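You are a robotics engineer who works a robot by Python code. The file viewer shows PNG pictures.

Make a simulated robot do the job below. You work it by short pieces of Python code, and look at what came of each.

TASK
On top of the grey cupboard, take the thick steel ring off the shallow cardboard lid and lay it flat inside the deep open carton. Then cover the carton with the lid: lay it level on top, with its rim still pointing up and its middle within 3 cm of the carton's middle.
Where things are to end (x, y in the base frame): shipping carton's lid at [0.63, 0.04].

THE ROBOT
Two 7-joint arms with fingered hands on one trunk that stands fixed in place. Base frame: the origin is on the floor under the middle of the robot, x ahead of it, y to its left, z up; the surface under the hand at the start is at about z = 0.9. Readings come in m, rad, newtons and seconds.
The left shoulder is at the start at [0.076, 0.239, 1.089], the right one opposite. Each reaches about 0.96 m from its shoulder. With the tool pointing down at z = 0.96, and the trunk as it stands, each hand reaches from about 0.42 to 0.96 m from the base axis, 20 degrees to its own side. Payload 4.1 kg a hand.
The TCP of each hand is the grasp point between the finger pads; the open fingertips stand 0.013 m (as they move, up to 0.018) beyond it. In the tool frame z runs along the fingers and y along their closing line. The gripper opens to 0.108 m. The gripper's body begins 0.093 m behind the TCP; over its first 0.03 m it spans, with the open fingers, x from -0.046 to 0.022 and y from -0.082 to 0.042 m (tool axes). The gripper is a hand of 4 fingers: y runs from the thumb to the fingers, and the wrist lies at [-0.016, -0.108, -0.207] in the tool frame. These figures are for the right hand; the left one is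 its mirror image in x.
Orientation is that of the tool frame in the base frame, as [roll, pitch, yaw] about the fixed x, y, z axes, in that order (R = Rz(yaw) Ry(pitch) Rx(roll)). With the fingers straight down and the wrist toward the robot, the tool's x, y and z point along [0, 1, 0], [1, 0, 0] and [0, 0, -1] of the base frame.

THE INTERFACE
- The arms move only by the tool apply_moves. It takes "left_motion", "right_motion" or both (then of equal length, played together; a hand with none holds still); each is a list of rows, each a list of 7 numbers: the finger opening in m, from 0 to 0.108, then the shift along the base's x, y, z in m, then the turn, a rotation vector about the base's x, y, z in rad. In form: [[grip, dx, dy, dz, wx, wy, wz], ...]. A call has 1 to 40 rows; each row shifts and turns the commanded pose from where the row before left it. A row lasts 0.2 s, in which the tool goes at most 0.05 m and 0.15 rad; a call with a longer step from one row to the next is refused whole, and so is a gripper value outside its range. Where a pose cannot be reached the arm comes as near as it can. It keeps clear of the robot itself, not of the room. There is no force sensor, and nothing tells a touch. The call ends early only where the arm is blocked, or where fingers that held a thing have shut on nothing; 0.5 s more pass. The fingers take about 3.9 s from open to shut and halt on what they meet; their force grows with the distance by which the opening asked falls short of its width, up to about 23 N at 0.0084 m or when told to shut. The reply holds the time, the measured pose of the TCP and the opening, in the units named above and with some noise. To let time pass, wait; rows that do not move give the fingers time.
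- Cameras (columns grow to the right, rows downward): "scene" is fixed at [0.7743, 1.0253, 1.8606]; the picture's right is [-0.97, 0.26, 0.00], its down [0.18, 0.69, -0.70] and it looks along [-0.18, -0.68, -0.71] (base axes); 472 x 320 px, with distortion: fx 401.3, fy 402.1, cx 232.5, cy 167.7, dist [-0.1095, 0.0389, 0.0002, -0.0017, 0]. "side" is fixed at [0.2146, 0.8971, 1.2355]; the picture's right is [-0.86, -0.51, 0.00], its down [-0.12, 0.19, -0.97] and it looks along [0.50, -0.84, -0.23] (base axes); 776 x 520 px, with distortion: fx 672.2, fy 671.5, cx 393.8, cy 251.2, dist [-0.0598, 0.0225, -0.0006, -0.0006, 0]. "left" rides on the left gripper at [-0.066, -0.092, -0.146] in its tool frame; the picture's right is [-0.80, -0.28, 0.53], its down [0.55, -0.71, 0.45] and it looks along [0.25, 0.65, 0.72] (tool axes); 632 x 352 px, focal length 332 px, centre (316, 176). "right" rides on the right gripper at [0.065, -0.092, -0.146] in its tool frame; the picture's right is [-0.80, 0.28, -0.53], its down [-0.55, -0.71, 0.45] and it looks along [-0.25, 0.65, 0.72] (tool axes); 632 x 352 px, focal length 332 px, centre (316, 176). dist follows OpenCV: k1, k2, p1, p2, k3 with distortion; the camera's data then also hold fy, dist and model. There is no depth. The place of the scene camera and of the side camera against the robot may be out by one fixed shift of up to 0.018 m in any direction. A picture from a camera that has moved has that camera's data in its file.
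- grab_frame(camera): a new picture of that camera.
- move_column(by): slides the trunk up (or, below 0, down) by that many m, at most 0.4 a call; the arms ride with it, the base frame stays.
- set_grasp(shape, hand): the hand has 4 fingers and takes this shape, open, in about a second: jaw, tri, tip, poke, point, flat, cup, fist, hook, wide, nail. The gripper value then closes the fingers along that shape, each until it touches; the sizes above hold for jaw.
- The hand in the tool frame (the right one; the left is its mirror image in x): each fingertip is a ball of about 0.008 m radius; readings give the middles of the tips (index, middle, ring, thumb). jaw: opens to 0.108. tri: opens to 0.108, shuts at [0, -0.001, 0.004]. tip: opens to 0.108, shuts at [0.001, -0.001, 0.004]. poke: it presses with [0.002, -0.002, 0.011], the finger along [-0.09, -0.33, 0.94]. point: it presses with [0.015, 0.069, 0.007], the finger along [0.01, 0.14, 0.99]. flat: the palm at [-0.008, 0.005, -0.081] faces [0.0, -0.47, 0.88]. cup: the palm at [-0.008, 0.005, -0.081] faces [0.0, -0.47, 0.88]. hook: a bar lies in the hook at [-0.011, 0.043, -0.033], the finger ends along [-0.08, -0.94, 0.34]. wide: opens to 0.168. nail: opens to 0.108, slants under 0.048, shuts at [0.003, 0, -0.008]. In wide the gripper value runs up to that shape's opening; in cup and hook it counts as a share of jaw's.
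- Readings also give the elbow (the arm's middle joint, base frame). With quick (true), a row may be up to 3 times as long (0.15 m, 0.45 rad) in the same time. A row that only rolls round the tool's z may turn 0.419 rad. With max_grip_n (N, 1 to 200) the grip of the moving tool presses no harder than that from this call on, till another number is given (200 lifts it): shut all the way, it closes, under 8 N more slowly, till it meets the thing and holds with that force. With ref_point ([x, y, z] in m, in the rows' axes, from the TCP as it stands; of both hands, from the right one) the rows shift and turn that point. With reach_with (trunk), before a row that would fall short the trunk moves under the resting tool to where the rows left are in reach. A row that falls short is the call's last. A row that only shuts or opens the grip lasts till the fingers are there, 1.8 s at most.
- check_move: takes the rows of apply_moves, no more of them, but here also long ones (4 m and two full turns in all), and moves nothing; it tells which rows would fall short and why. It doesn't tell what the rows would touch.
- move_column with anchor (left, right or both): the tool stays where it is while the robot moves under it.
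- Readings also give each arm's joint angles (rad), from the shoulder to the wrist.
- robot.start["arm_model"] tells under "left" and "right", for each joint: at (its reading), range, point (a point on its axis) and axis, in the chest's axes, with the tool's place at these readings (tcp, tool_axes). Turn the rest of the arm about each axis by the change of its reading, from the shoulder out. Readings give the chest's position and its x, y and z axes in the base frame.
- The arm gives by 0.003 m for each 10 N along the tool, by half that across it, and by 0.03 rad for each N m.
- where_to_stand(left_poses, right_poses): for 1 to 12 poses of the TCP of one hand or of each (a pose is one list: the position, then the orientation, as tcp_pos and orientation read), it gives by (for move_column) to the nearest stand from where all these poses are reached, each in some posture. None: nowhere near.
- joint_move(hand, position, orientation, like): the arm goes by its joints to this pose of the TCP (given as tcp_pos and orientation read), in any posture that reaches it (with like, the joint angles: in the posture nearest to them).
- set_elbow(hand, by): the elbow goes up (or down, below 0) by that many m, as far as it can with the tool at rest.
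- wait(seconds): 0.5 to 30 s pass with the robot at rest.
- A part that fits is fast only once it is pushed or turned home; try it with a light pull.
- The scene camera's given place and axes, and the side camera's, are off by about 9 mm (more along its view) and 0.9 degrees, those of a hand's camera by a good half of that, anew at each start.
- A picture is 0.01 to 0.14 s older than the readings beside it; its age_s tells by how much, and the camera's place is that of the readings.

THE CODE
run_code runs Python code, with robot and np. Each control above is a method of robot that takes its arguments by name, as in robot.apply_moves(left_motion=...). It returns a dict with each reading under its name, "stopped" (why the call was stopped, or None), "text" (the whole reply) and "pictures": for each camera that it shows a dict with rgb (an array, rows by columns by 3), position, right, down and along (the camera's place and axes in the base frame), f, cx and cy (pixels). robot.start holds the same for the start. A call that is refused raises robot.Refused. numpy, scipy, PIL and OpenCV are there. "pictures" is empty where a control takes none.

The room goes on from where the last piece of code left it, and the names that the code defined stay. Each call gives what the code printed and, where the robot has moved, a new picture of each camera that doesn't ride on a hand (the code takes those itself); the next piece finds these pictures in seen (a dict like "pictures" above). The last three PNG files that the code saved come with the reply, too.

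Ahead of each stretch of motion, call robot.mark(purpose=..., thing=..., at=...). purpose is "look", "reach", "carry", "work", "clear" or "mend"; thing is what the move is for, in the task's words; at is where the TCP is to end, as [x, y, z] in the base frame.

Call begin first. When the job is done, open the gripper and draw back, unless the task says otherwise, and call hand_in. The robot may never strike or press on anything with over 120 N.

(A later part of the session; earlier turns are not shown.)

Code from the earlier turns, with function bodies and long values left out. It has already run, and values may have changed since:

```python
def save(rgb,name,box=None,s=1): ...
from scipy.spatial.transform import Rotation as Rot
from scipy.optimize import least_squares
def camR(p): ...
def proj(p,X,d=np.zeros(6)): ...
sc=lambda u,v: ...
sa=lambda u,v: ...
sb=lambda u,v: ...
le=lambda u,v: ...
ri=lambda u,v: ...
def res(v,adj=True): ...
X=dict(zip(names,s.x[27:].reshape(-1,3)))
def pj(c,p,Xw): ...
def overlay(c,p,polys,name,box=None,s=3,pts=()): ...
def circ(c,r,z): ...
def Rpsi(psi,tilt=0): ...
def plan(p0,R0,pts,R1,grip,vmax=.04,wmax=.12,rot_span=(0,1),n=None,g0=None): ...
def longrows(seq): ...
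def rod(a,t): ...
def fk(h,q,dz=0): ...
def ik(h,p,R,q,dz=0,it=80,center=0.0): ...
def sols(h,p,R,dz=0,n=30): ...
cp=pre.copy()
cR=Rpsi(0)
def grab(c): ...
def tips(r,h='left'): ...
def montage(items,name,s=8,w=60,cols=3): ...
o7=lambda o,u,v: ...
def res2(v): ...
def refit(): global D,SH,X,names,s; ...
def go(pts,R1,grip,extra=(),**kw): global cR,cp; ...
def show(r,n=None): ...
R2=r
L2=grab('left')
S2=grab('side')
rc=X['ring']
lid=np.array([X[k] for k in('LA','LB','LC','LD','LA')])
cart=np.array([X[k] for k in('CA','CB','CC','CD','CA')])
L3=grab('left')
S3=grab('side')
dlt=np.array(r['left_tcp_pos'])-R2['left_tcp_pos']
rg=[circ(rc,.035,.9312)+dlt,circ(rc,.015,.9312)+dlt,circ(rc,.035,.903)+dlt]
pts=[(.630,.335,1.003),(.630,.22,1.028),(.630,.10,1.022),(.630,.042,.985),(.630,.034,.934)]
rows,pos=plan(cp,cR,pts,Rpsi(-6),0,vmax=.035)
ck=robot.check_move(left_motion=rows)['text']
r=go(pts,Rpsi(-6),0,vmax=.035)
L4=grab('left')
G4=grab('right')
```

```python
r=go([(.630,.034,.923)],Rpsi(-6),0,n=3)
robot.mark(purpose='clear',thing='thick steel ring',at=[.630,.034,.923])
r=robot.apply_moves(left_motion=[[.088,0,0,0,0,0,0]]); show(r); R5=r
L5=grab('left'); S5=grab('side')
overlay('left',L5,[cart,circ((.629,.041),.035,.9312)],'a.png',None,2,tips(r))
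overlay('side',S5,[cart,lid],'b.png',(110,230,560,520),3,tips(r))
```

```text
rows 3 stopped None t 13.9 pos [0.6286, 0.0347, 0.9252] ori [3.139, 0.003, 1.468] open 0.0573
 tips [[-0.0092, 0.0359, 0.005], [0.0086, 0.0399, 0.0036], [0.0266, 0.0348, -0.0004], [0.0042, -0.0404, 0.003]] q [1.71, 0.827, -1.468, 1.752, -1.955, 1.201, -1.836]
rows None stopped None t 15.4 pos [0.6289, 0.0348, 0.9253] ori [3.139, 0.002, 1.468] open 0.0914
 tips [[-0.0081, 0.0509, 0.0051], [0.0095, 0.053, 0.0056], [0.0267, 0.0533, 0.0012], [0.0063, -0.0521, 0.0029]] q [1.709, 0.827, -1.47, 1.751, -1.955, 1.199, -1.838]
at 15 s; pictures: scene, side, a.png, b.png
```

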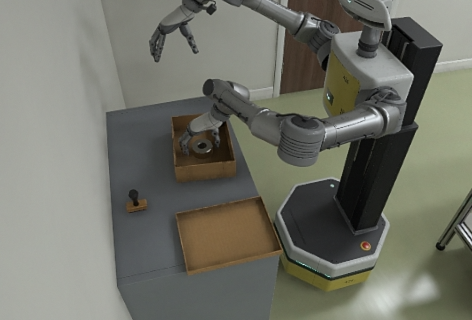

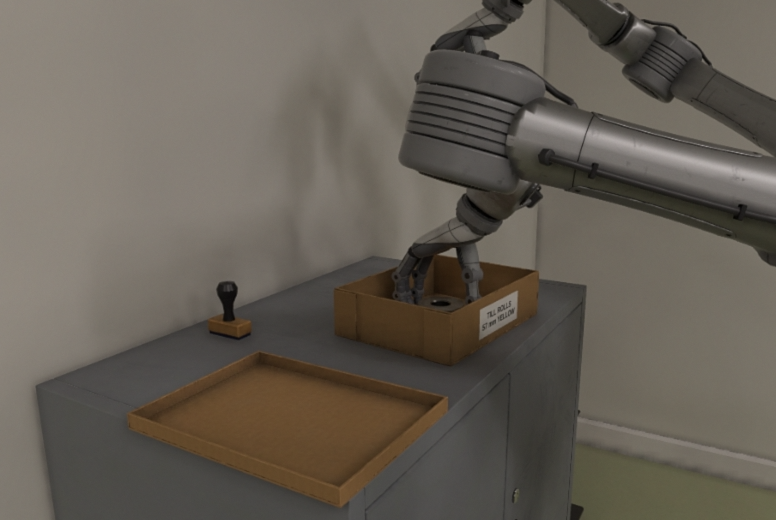

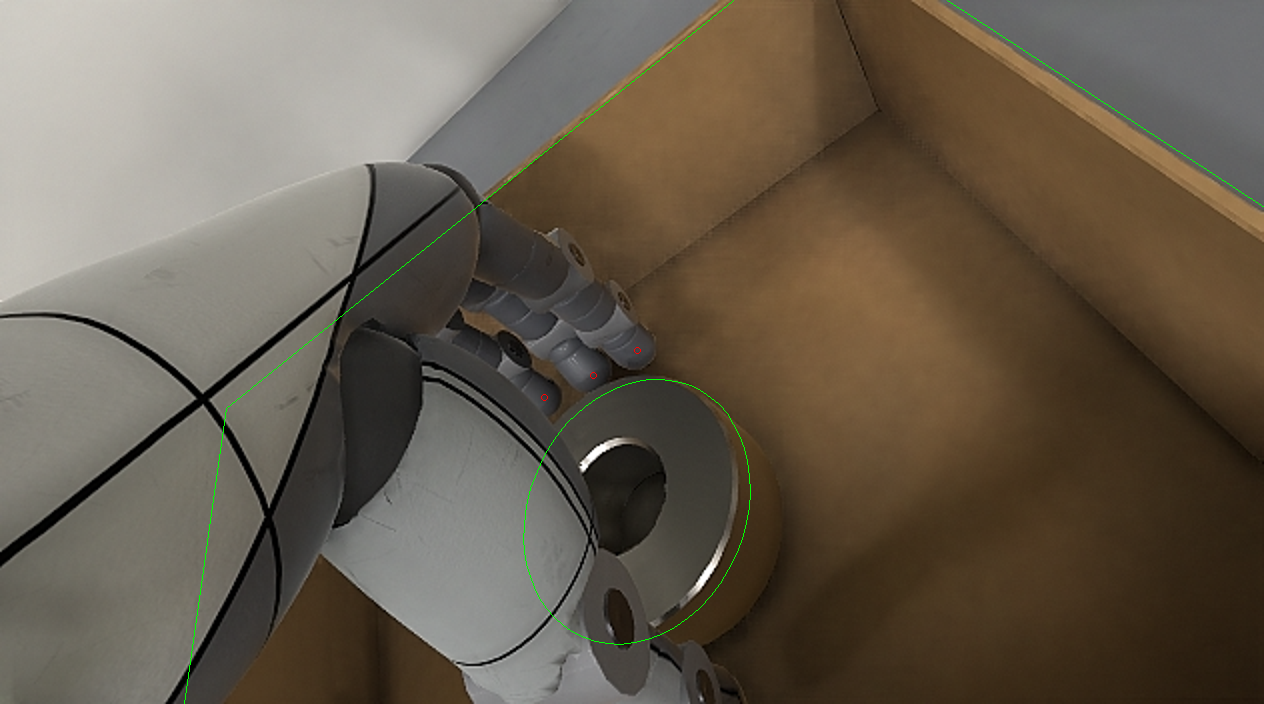

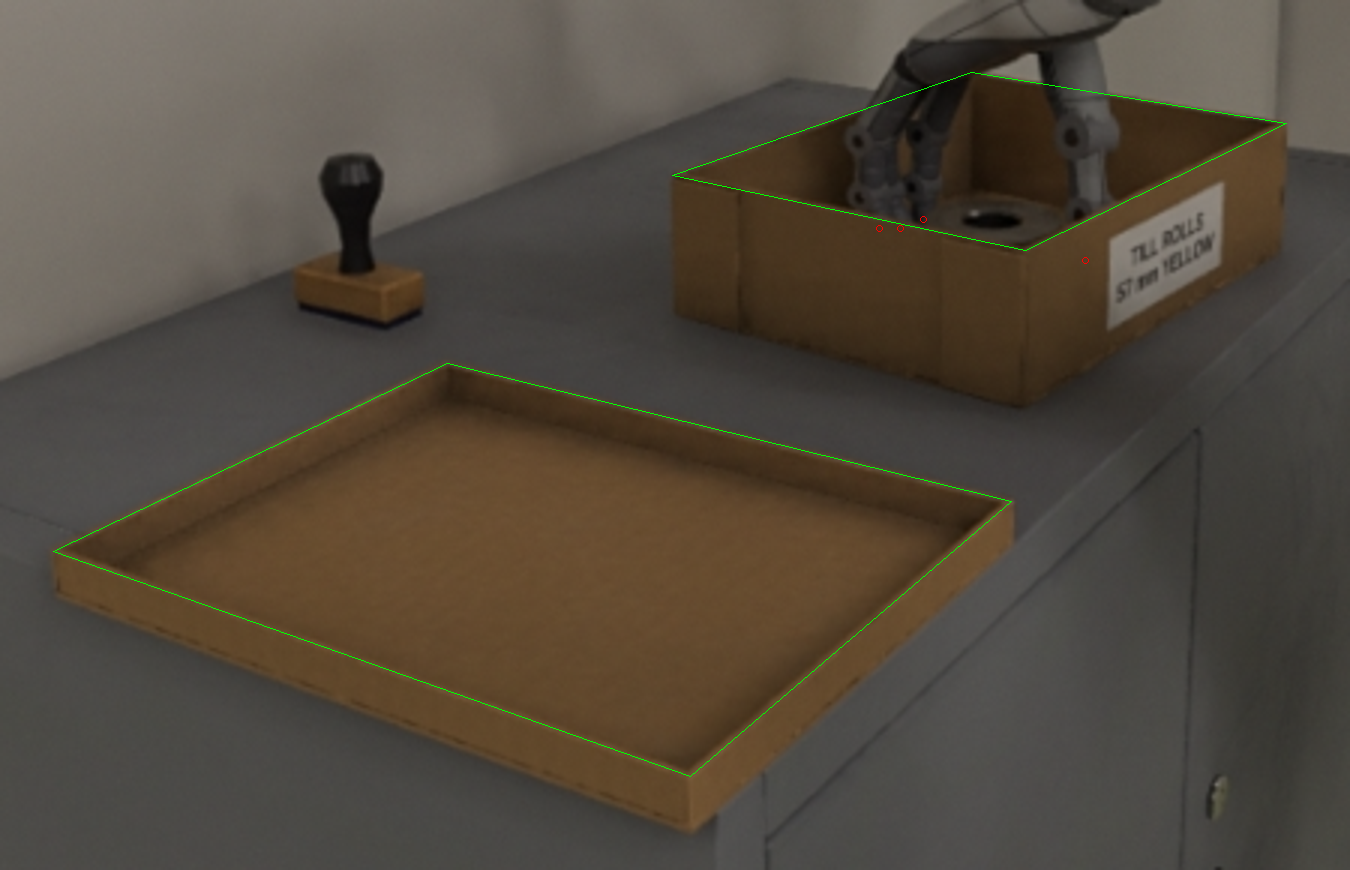

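```python
RG=Rpsi(90,-10); print(RG.as_matrix().round(2))
pts=[(.630,.040,.985),(.630,.10,1.025),(.632,.22,1.02),(.633,.278,.98),(.633,.2887,.942)]
rows,pos=plan(cp,cR,pts,RG,.02,vmax=.035,wmax=.14,rot_span=(.17,.97),g0=.088); print(np.c_[pos[1:],np.array(rows)[:,0],np.degrees(np.cumsum(np.array(rows)[:,6]))].round(3))
ck=robot.check_move(left_motion=rows)['text']; print(ck)
assert 'every row is in reach' in ck
robot.mark(purpose='reach',thing='shallow cardboard lid',at=[.633,.2887,.914])
r=go(pts,RG,.02,vmax=.035,wmax=.14,rot_span=(.17,.97),g0=.088); R6=r
L6=grab('left'); S6=grab('side'); G6=grab('right'); print(tips(r).round(4))
overlay('left',L6,[lid],'a.png',None,2,tips(r))
overlay('side',S6,[lid],'b.png',(240,260,480,440),5,tips(r))
save(G6['rgb'],'c.png',None,2)
```

```text
[[-1.    0.    0.  ]
 [ 0.    0.98  0.17]
 [ 0.    0.17 -0.98]]
[[6.3000e-01 3.4000e-02 9.2500e-01 8.8000e-02 0.0000e+00]
 [6.3000e-01 3.4000e-02 9.3100e-01 8.8000e-02 0.0000e+00]
 [6.3000e-01 3.4000e-02 9.4200e-01 8.8000e-02 0.0000e+00]
 [6.3000e-01 3.5000e-02 9.5500e-01 8.8000e-02 0.0000e+00]
 [6.3000e-01 3.7000e-02 9.7200e-01 8.8000e-02 0.0000e+00]
 [6.3000e-01 4.2000e-02 9.8900e-01 8.8000e-02 6.9900e-01]
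 [6.3000e-01 5.4000e-02 1.0040e+00 8.5000e-02 4.6840e+00]
 [6.3000e-01 7.0000e-02 1.0160e+00 8.1000e-02 9.7790e+00]
 [6.3000e-01 8.8000e-02 1.0230e+00 7.7000e-02 1.5773e+01]
 [6.3000e-01 1.0800e-01 1.0250e+00 7.2000e-02 2.2497e+01]
 [6.3000e-01 1.2800e-01 1.0250e+00 6.7000e-02 2.9782e+01]
 [6.3100e-01 1.4700e-01 1.0240e+00 6.1000e-02 3.7459e+01]
 [6.3100e-01 1.6700e-01 1.0230e+00 5.6000e-02 4.5359e+01]
 [6.3100e-01 1.8700e-01 1.0220e+00 5.0000e-02 5.3311e+01]
 [6.3200e-01 2.0600e-01 1.0210e+00 4.5000e-02 6.1148e+01]
 [6.3200e-01 2.2600e-01 1.0190e+00 3.9000e-02 6.8700e+01]
 [6.3200e-01 2.4400e-01 1.0120e+00 3.4000e-02 7.5797e+01]
 [6.3300e-01 2.6000e-01 1.0010e+00 3.0000e-02 8.2200e+01]
 [6.3300e-01 2.7300e-01 9.8700e-01 2.6000e-02 8.7532e+01]
 [6.3300e-01 2.8100e-01 9.7300e-01 2.3000e-02 9.1598e+01]
 [6.3300e-01 2.8600e-01 9.6000e-01 2.1000e-02 9.4410e+01]
 [6.3300e-01 2.8800e-01 9.5000e-01 2.0000e-02 9.5731e+01]
 [6.3300e-01 2.8900e-01 9.4400e-01 2.0000e-02 9.5731e+01]
 [6.3300e-01 2.8900e-01 9.4200e-01 2.0000e-02 9.5731e+01]]
every row is in reach
left fingertips at the last pose, as now bent (base frame): [[0.641, 0.34, 0.946], [0.624, 0.342, 0.946], [0.606, 0.34, 0.95], [0.627, 0.238, 0.93]]
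rows 24 stopped None t 20.5 pos [0.6326, 0.2894, 0.9425] ori [2.969, 0.0, -3.14] open 0.0201
 tips [[-0.009, 0.0166, 0.0034], [0.0104, 0.0181, 0.0037], [0.0266, 0.0178, 0.0009], [0.0008, -0.0184, 0.0028]] q [1.934, 0.864, -1.99, 1.471, -1.599, 1.773, -0.759]
[[0.6416 0.3064 0.942 ]
 [0.6222 0.3078 0.942 ]
 [0.606  0.307  0.9447]
 [0.6318 0.2718 0.9366]]
at 21 s; pictures: scene, side, a.png, b.png, c.png
```

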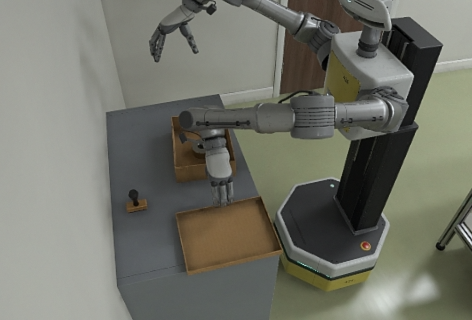

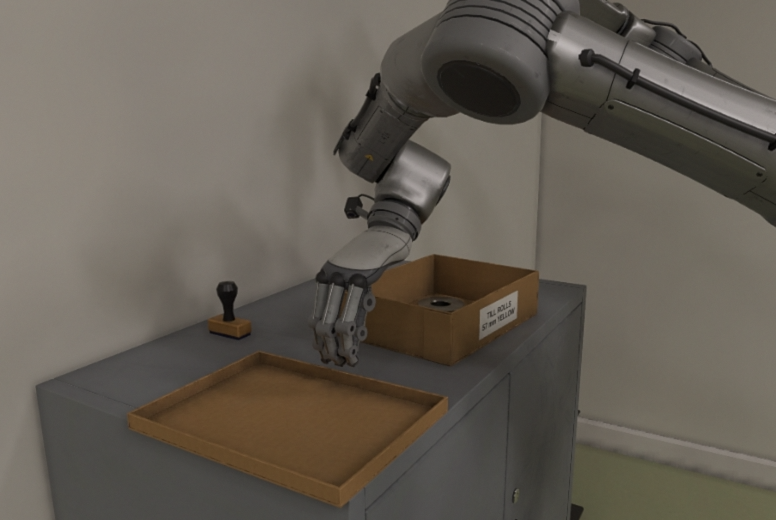

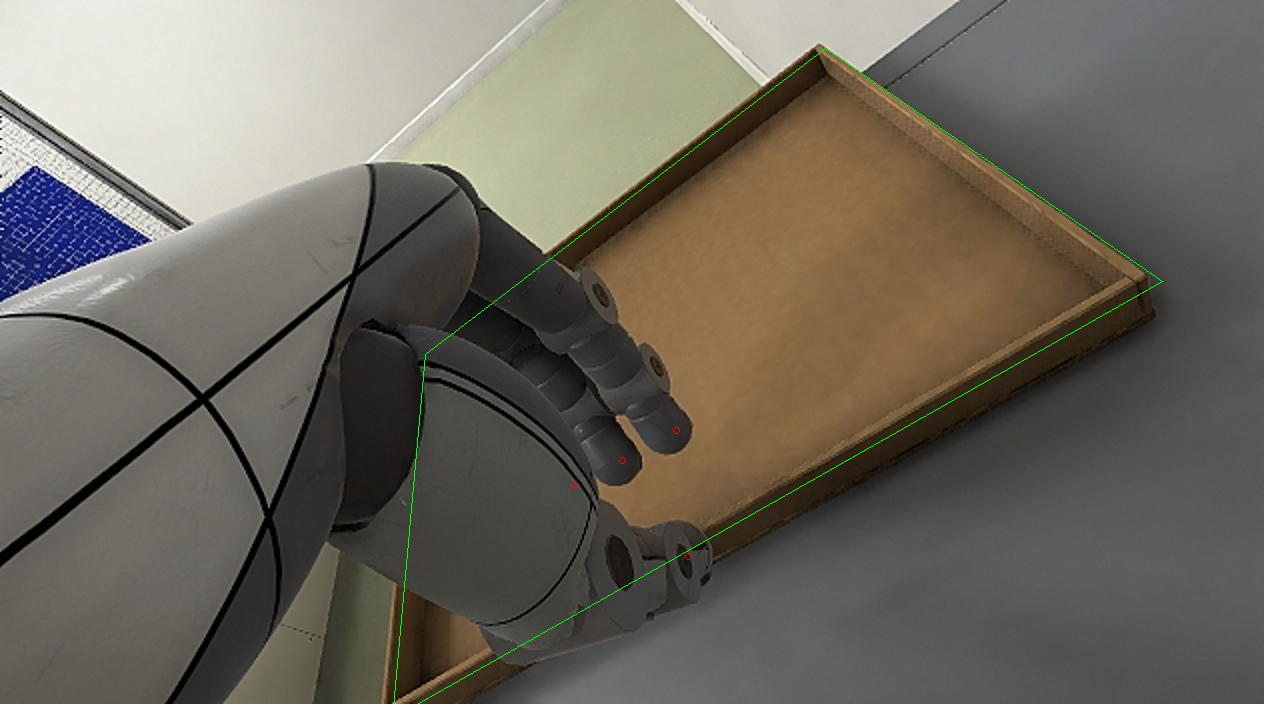

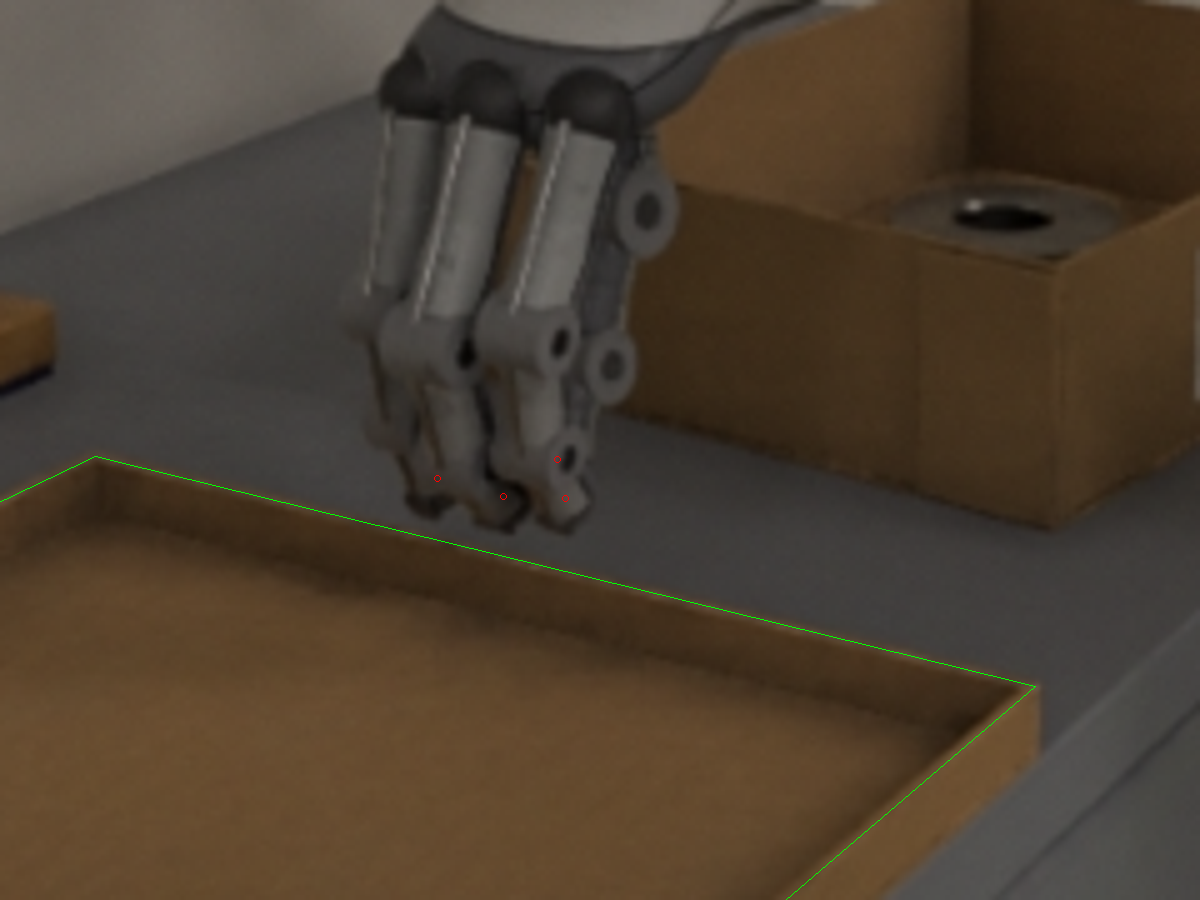

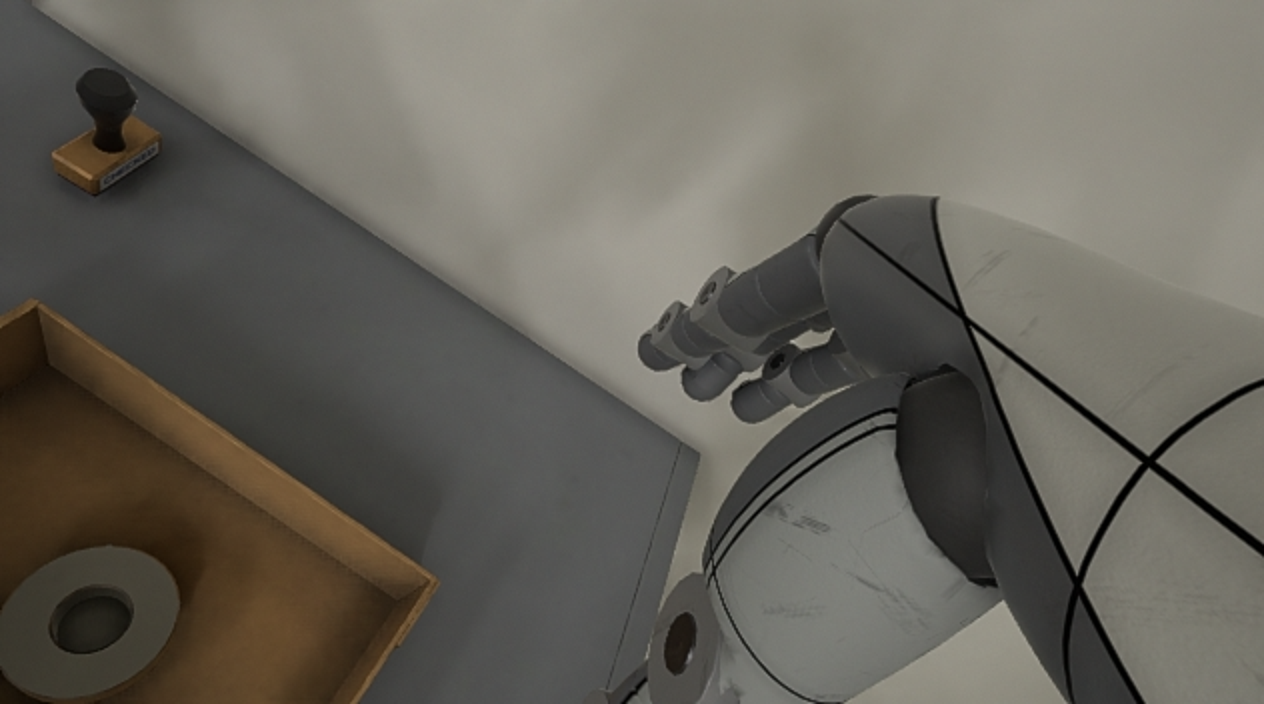

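```python
r=go([(.633,.289,.913)],RG,.02,n=4); print(tips(r).round(4))
r=robot.apply_moves(left_motion=[[0,0,0,0,0,0,0]]); show(r); R7=r; print(tips(r).round(4))
L7=grab('left'); S7=grab('side')
overlay('left',L7,[lid],'a.png',None,2,tips(r))
overlay('side',S7,[lid],'b.png',(110,280,480,520),4,tips(r))
```

```text
rows 4 stopped None t 21.7 pos [0.6329, 0.2892, 0.9168] ori [2.971, 0.002, -3.14] open 0.0206
 tips [[-0.0095, 0.0178, 0.0036], [0.0104, 0.0181, 0.0037], [0.0266, 0.0178, 0.0009], [0.0005, -0.0181, 0.0037]] q [1.892, 0.845, -1.993, 1.471, -1.616, 1.744, -0.726]
[[0.6424 0.3074 0.9163]
 [0.6225 0.3076 0.9162]
 [0.6063 0.3069 0.9189]
 [0.6324 0.272  0.9101]]
rows None stopped None t 24.1 pos [0.6317, 0.2893, 0.9151] ori [2.969, 0.0, -3.14] open 0.0
 tips [[-0.0102, 0.0054, 0.0043], [0.0102, 0.0054, 0.0037], [0.027, 0.0035, 0.0003], [-0.0013, -0.0084, 0.0026]] q [1.888, 0.843, -1.993, 1.47, -1.618, 1.744, -0.724]
[[0.6419 0.2954 0.9118]
 [0.6215 0.2952 0.9124]
 [0.6047 0.2928 0.9154]
 [0.633  0.2815 0.9111]]
at 24 s; pictures: scene, side, a.png, b.png
```

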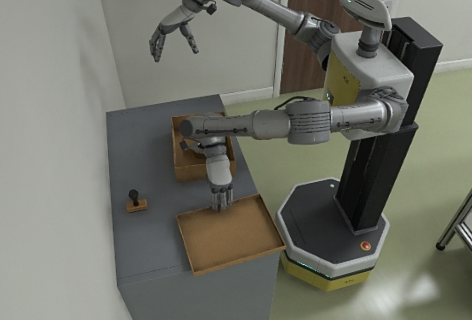

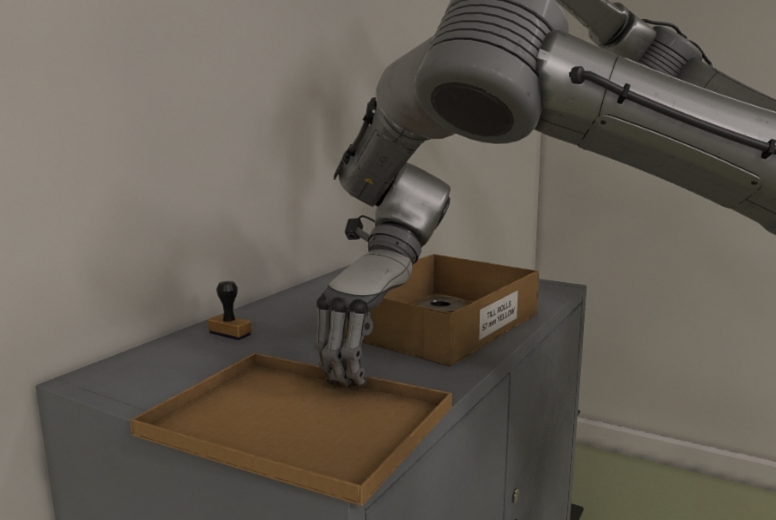

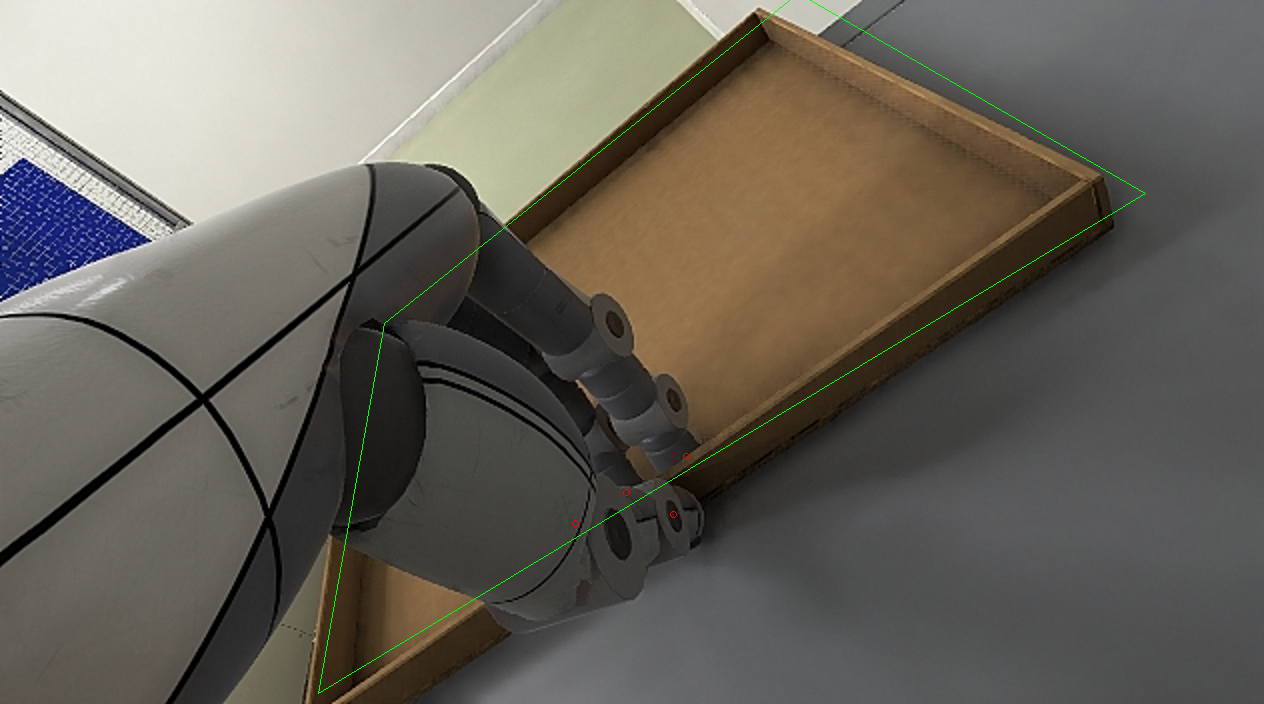

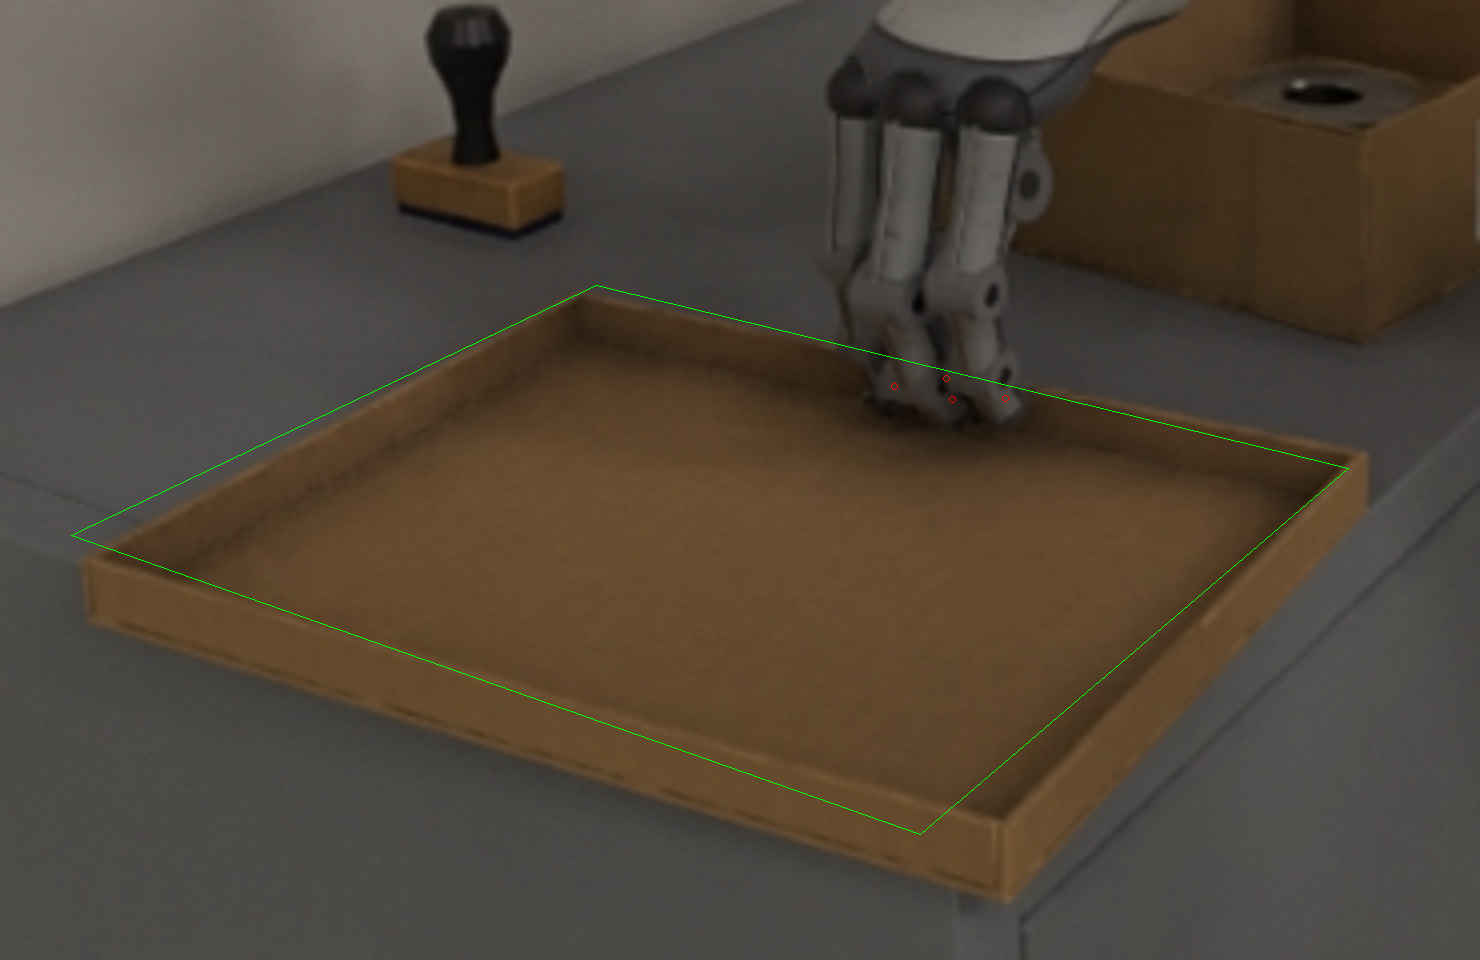

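```python
robot.mark(purpose='carry',thing='shallow cardboard lid',at=[.532,.05,.984])
r=go([(.633,.289,.953)],RG,0,vmax=.01); R8=r
L8=grab('left'); S8=grab('side'); C8=grab('scene')
overlay('left',L8,[],'a.png',None,2,tips(r))
overlay('side',S8,[],'b.png',(110,260,480,500),4,tips(r))
overlay('scene',C8,[],'c.png',(150,160,310,290),7,tips(r))
```

```text
rows 6 stopped None t 25.8 pos [0.6315, 0.2886, 0.9522] ori [2.971, 0.002, -3.14] open 0.0
 tips [[-0.0102, 0.0054, 0.0043], [0.0102, 0.0054, 0.0037], [0.027, 0.0035, 0.0003], [-0.0013, -0.0084, 0.0026]] q [1.944, 0.871, -1.977, 1.468, -1.599, 1.789, -0.771]
at 26 s; pictures: scene, side, a.png, b.png, c.png
```

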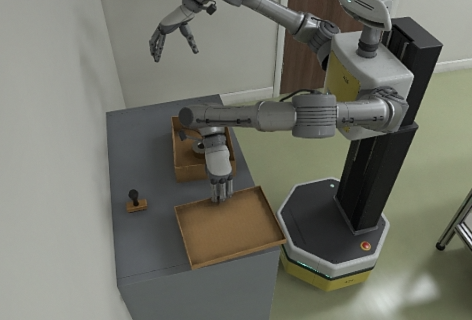

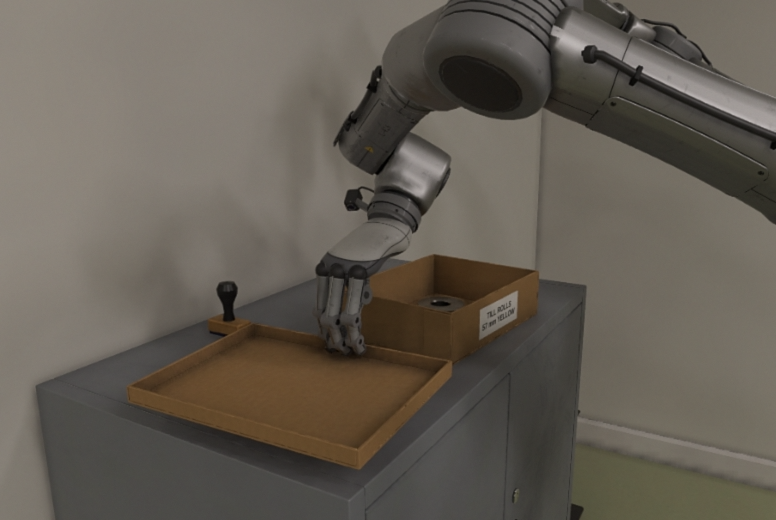

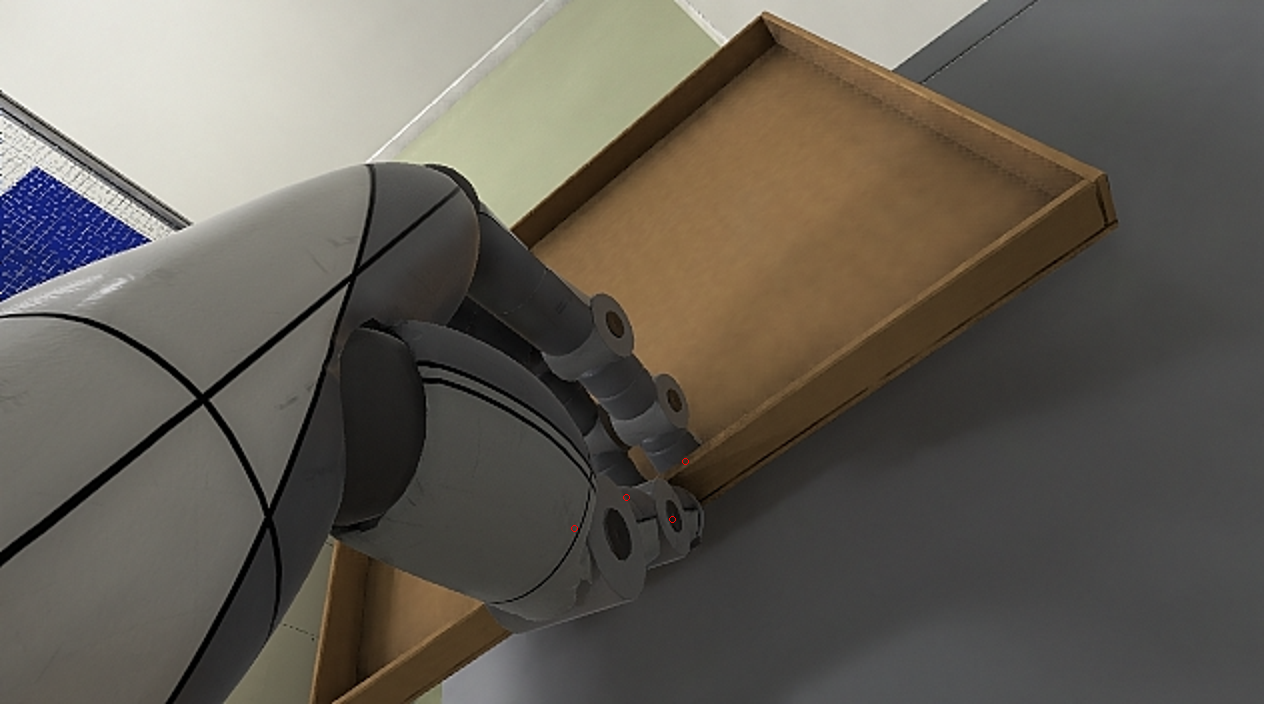

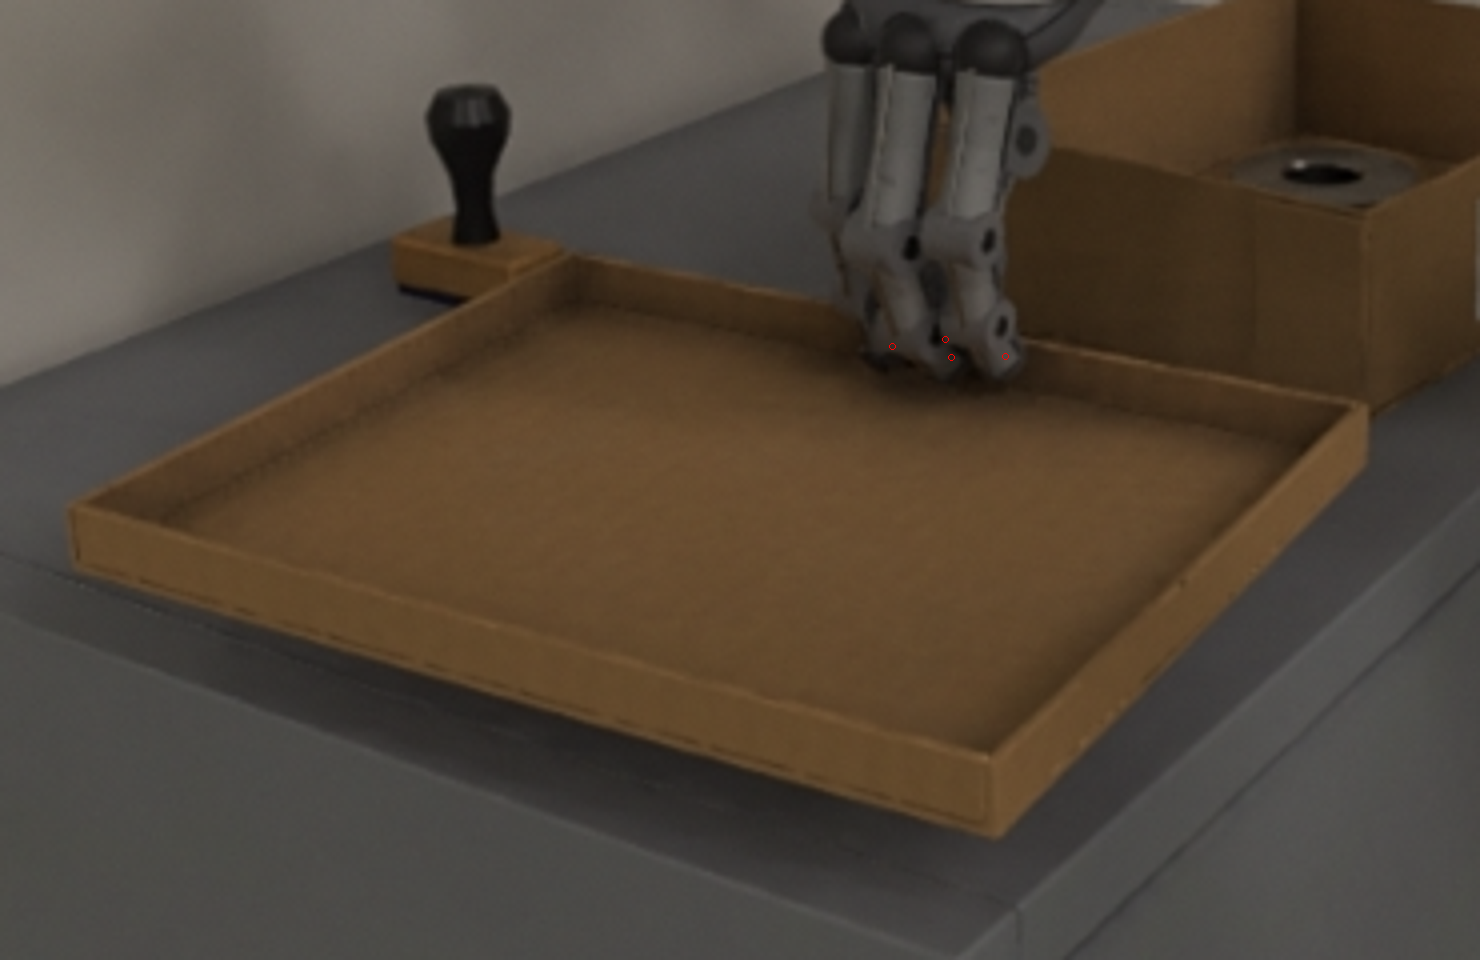

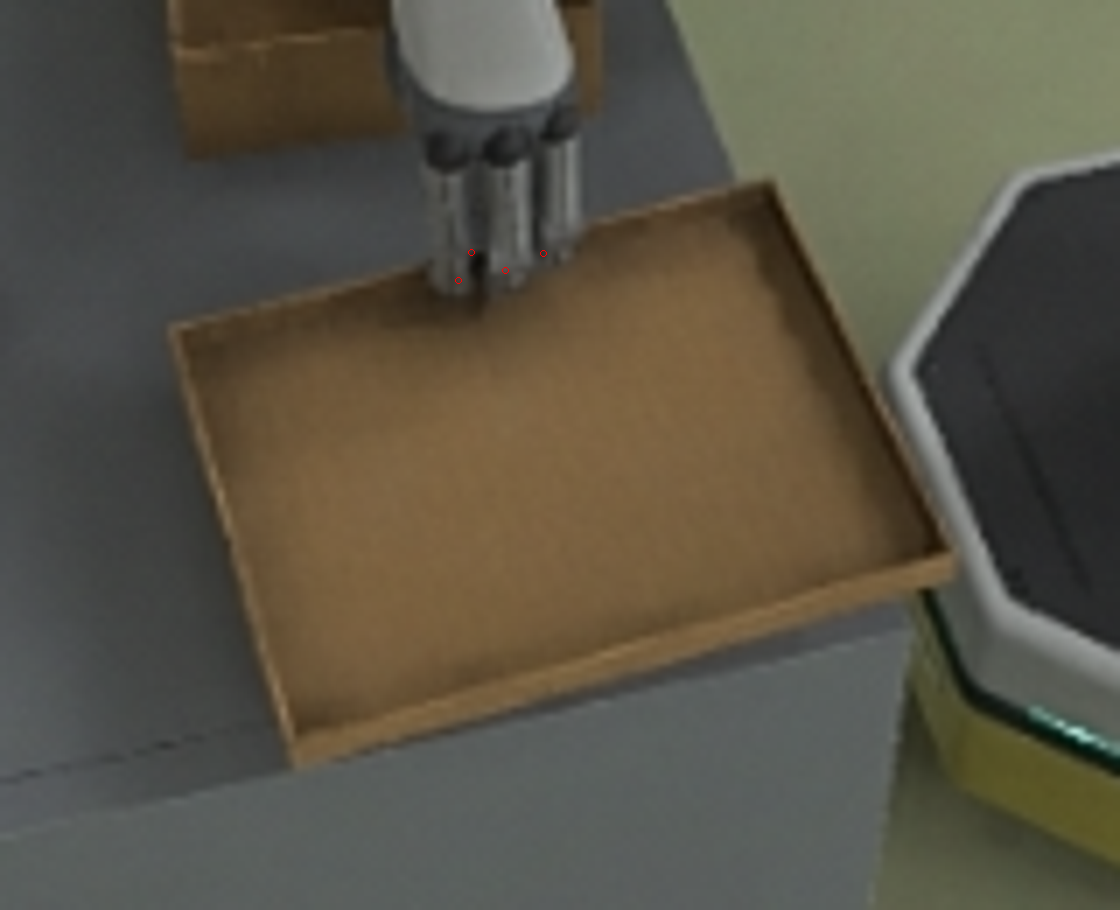

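```python
np.set_printoptions(suppress=True)
hl,hw,hh=.1316,.0998,.0164
LM={'A':[hl,-hw,hh],'B':[-hl,-hw,hh],'C':[-hl,hw,hh],'D':[hl,hw,hh]}
LM.update({k+'b':[v[0],v[1],0] for k,v in list(LM.items())})
def fitlid(obs,x0):
    def f(v):
        R=Rot.from_euler('xyz',v[3:]); return np.concatenate([(pj(c,p,v[:3]+R.apply(LM[k]))[0]-uv)*(.25 if c=='left' else 1) for c,p,k,uv in obs])
    o=least_squares(f,x0); print('lid',o.x[:3].round(4),np.degrees(o.x[3:]).round(2),'res',o.fun.round(1)); return o.x[:3],Rot.from_euler('xyz',o.x[3:])
ob=[('side',S8,k,(110+u/4,260+v/4)) for k,u,v in [('A',570,252),('B',1368,404),('C',994,759),('D',68,507),('Cb',996,839),('Db',73,570)]]
ob+=[('scene',C8,k,(150+u/7,160+v/7)) for k,u,v in [('A',169,329),('B',772,179),('C',953,553),('D',295,746)]]
ob+=[('left',L8,k,(u/2,v/2)) for k,u,v in [('A',1106,173),('D',764,11)]]
lp,lR=fitlid(ob,[.63,.39,.94,0,0,0])
a1=(X['CA']+X['CB']-X['CC']-X['CD'])/2; a2=(X['CA']+X['CD']-X['CB']-X['CC'])/2
print(np.degrees(np.arctan2(a1[1],a1[0])),np.degrees(np.arctan2(a2[1],a2[0])),np.linalg.norm(a1),np.linalg.norm(a2))
tR=Rot.from_euler('z',-96.3,degrees=True); tp=np.array([.630,.0402,.9695])
dR=tR*lR.inv(); hp=np.array(R8['left_tcp_pos'])
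HT=tp+dR.apply(hp-lp); HR=dR*cR; print(HT,HR.as_matrix().round(3))
pts=[(.622,.275,1.0),(.585,.19,1.025),(HT[0]+.008,HT[1]+.03,1.02),(HT[0],HT[1],HT[2]+.016)]
rows,pos=plan(cp,cR,pts,HR,0,vmax=.03,wmax=.11,rot_span=(.08,.97))
R=cR
for row,p in zip(rows,pos[1:]):
    R=Rot.from_rotvec(row[4:])*R; d=R*cR.inv(); Q=p+d.apply(lp+lR.apply([LM[k] for k in('Ab','Bb','Cb','Db')])-hp)
    print(p.round(3),'lid min',Q.min(0).round(3),'max',Q.max(0).round(3),'wrist',(p+R.apply([.016,-.108,-.207])).round(2),'cam',(p+R.apply([-.066,-.092,-.146])).round(2))
print(robot.check_move(left_motion=rows)['text'])
```

```text
lid [0.6244 0.3864 0.9373] [-1.16 -0.47  3.81] res [ 0.4  0.2 -1.1 -0.   0.2  1.1 -0.2  0.2  0.1 -1.2  0.4 -0.5  0.3 -0.
  0.1 -0.1  0.7  0.3 -0.1 -0.1 -0.1 -0.1  0.2  0.4]
83.5359984447105 -5.833216741691788 0.24893082780810533 0.19018309216446228
[0.53217471 0.05027902 0.98242729] [[ 0.175  0.966  0.192]
 [ 0.984 -0.174 -0.025]
 [ 0.009  0.193 -0.981]]
[0.633 0.289 0.954] lid min [0.488 0.278 0.936] max [0.764 0.495 0.942] wrist [0.62 0.15 1.14] cam [0.7  0.17 1.08]
[0.632 0.289 0.958] lid min [0.487 0.278 0.94 ] max [0.763 0.495 0.946] wrist [0.62 0.15 1.14] cam [0.7  0.17 1.09]
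[0.631 0.288 0.964] lid min [0.486 0.277 0.946] max [0.762 0.494 0.952] wrist [0.62 0.15 1.15] cam [0.7  0.17 1.09]
[0.63  0.287 0.971] lid min [0.485 0.276 0.953] max [0.761 0.493 0.959] wrist [0.61 0.14 1.16] cam [0.7  0.17 1.1 ]
[0.628 0.284 0.981] lid min [0.486 0.276 0.963] max [0.759 0.489 0.969] wrist [0.61 0.14 1.17] cam [0.69 0.17 1.11]
[0.626 0.281 0.991] lid min [0.492 0.278 0.973] max [0.757 0.48  0.979] wrist [0.6  0.14 1.18] cam [0.68 0.16 1.12]
[0.622 0.274 1.001] lid min [0.489 0.266 0.983] max [0.762 0.478 0.989] wrist [0.59 0.13 1.19] cam [0.67 0.15 1.13]
[0.616 0.265 1.008] lid min [0.485 0.247 0.99 ] max [0.77  0.477 0.996] wrist [0.57 0.13 1.19] cam [0.66 0.14 1.14]
[0.611 0.253 1.013] lid min [0.481 0.226 0.995] max [0.779 0.473 1.001] wrist [0.56 0.12 1.2 ] cam [0.64 0.12 1.14]
[0.606 0.241 1.017] lid min [0.479 0.203 1.   ] max [0.788 0.469 1.005] wrist [0.54 0.11 1.2 ] cam [0.63 0.11 1.14]
[0.601 0.229 1.02 ] lid min [0.478 0.179 1.003] max [0.796 0.462 1.008] wrist [0.52 0.11 1.2 ] cam [0.61 0.1  1.15]
[0.596 0.217 1.023] lid min [0.478 0.155 1.006] max [0.804 0.454 1.011] wrist [0.51 0.1  1.21] cam [0.59 0.08 1.15]
[0.591 0.205 1.024] lid min [0.48  0.131 1.008] max [0.81  0.443 1.013] wrist [0.49 0.1  1.21] cam [0.57 0.07 1.15]
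[0.586 0.192 1.025] lid min [0.483 0.107 1.009] max [0.813 0.429 1.013] wrist [0.48 0.1  1.21] cam [0.55 0.06 1.15]
[0.581 0.18  1.025] lid min [0.487 0.085 1.009] max [0.814 0.413 1.013] wrist [0.46 0.1  1.21] cam [0.53 0.05 1.15]
[0.575 0.167 1.025] lid min [0.493 0.063 1.009] max [0.812 0.394 1.013] wrist [0.45 0.1  1.21] cam [0.52 0.05 1.15]
[0.57  0.155 1.025] lid min [0.499 0.043 1.01 ] max [0.807 0.372 1.013] wrist [0.43 0.1  1.21] cam [0.5  0.04 1.15]
[0.564 0.143 1.024] lid min [0.505 0.024 1.01 ] max [0.8   0.348 1.012] wrist [0.42 0.1  1.21] cam [0.48 0.04 1.15]
[0.559 0.13  1.024] lid min [0.512 0.007 1.009] max [0.79  0.323 1.012] wrist [0.42 0.1  1.21] cam [0.46 0.03 1.15]
[0.554 0.118 1.023] lid min [ 0.519 -0.009  1.009] max [0.779 0.296 1.011] wrist [0.41 0.11 1.21] cam [0.45 0.03 1.15]
[0.549 0.106 1.022] lid min [ 0.526 -0.024  1.009] max [0.766 0.269 1.01 ] wrist [0.4  0.11 1.2 ] cam [0.44 0.03 1.15]
[0.544 0.093 1.021] lid min [ 0.532 -0.037  1.008] max [0.753 0.242 1.009] wrist [0.4  0.11 1.2 ] cam [0.43 0.02 1.15]
[0.541 0.082 1.02 ] lid min [ 0.537 -0.049  1.007] max [0.741 0.217 1.007] wrist [0.4 0.1 1.2] cam [0.42 0.02 1.15]
[0.538 0.071 1.017] lid min [ 0.531 -0.067  1.004] max [0.74  0.204 1.004] wrist [0.39 0.1  1.2 ] cam [0.41 0.02 1.14]
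[0.535 0.064 1.011] lid min [ 0.524 -0.082  0.998] max [0.743 0.196 0.998] wrist [0.39 0.1  1.19] cam [0.41 0.01 1.14]
[0.534 0.058 1.006] lid min [ 0.519 -0.093  0.993] max [0.745 0.19  0.993] wrist [0.39 0.1  1.19] cam [0.41 0.01 1.13]
[0.533 0.054 1.002] lid min [ 0.517 -0.098  0.989] max [0.744 0.185 0.989] wrist [0.39 0.09 1.18] cam [0.4  0.01 1.13]
[0.532 0.051 0.999] lid min [ 0.517 -0.101  0.986] max [0.744 0.183 0.986] wrist [0.39 0.09 1.18] cam [0.4  0.01 1.12]
[0.532 0.05  0.998] lid min [ 0.516 -0.102  0.985] max [0.744 0.182 0.985] wrist [0.39 0.09 1.18] cam [0.4  0.   1.12]
every row is in reach
left fingertips at the last pose, as now bent (base frame): [[0.536, 0.04, 0.995], [0.539, 0.059, 0.996], [0.541, 0.076, 1.0], [0.524, 0.051, 0.995]]
at 26 s; pictures: scene, side
```

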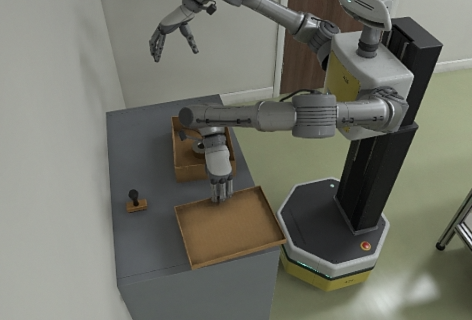

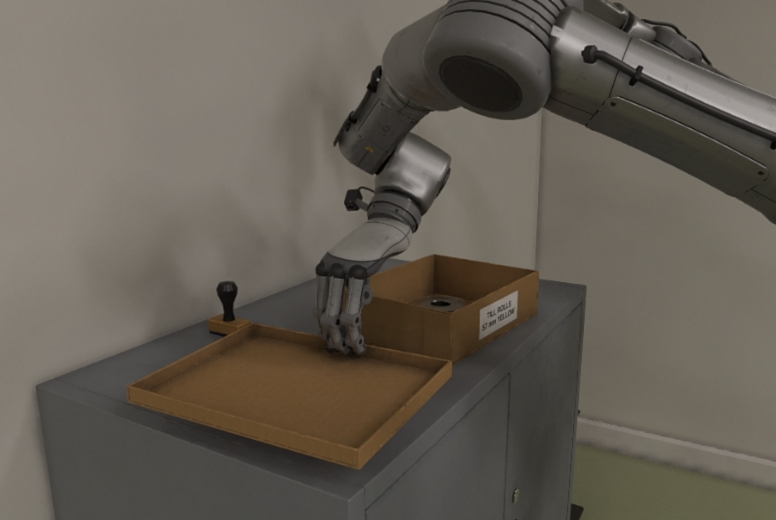

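```python
robot.mark(purpose='carry',thing='shallow cardboard lid',at=HT.round(4).tolist())
r=go(pts,HR,0,vmax=.03,wmax=.13,rot_span=(.08,.97)); R9=r
L9=grab('left'); S9=grab('side'); C9=grab('scene'); G9=grab('right')
def lidpoly(p,R): return [p+R.apply([LM[k] for k in 'ABCDA'])]
pl=lidpoly(tp+[0,0,.016],tR)
overlay('left',L9,pl,'a.png',None,2,tips(r))
overlay('side',S9,pl,'b.png',(310,210,570,370),5)
overlay('scene',C9,pl,'c.png',(150,90,260,200),9)
```

```text
rows 25 stopped None t 31.3 pos [0.5314, 0.0507, 0.9984] ori [2.946, -0.012, 1.395] open 0.0
 tips [[-0.0082, 0.0055, 0.0046], [0.0096, 0.004, 0.0038], [0.0267, 0.0029, 0.0001], [-0.0013, -0.0084, 0.0026]] q [2.119, 0.963, -1.716, 2.183, -1.998, 1.124, -1.466]
at 31 s; pictures: scene, side, a.png, b.png, c.png
```

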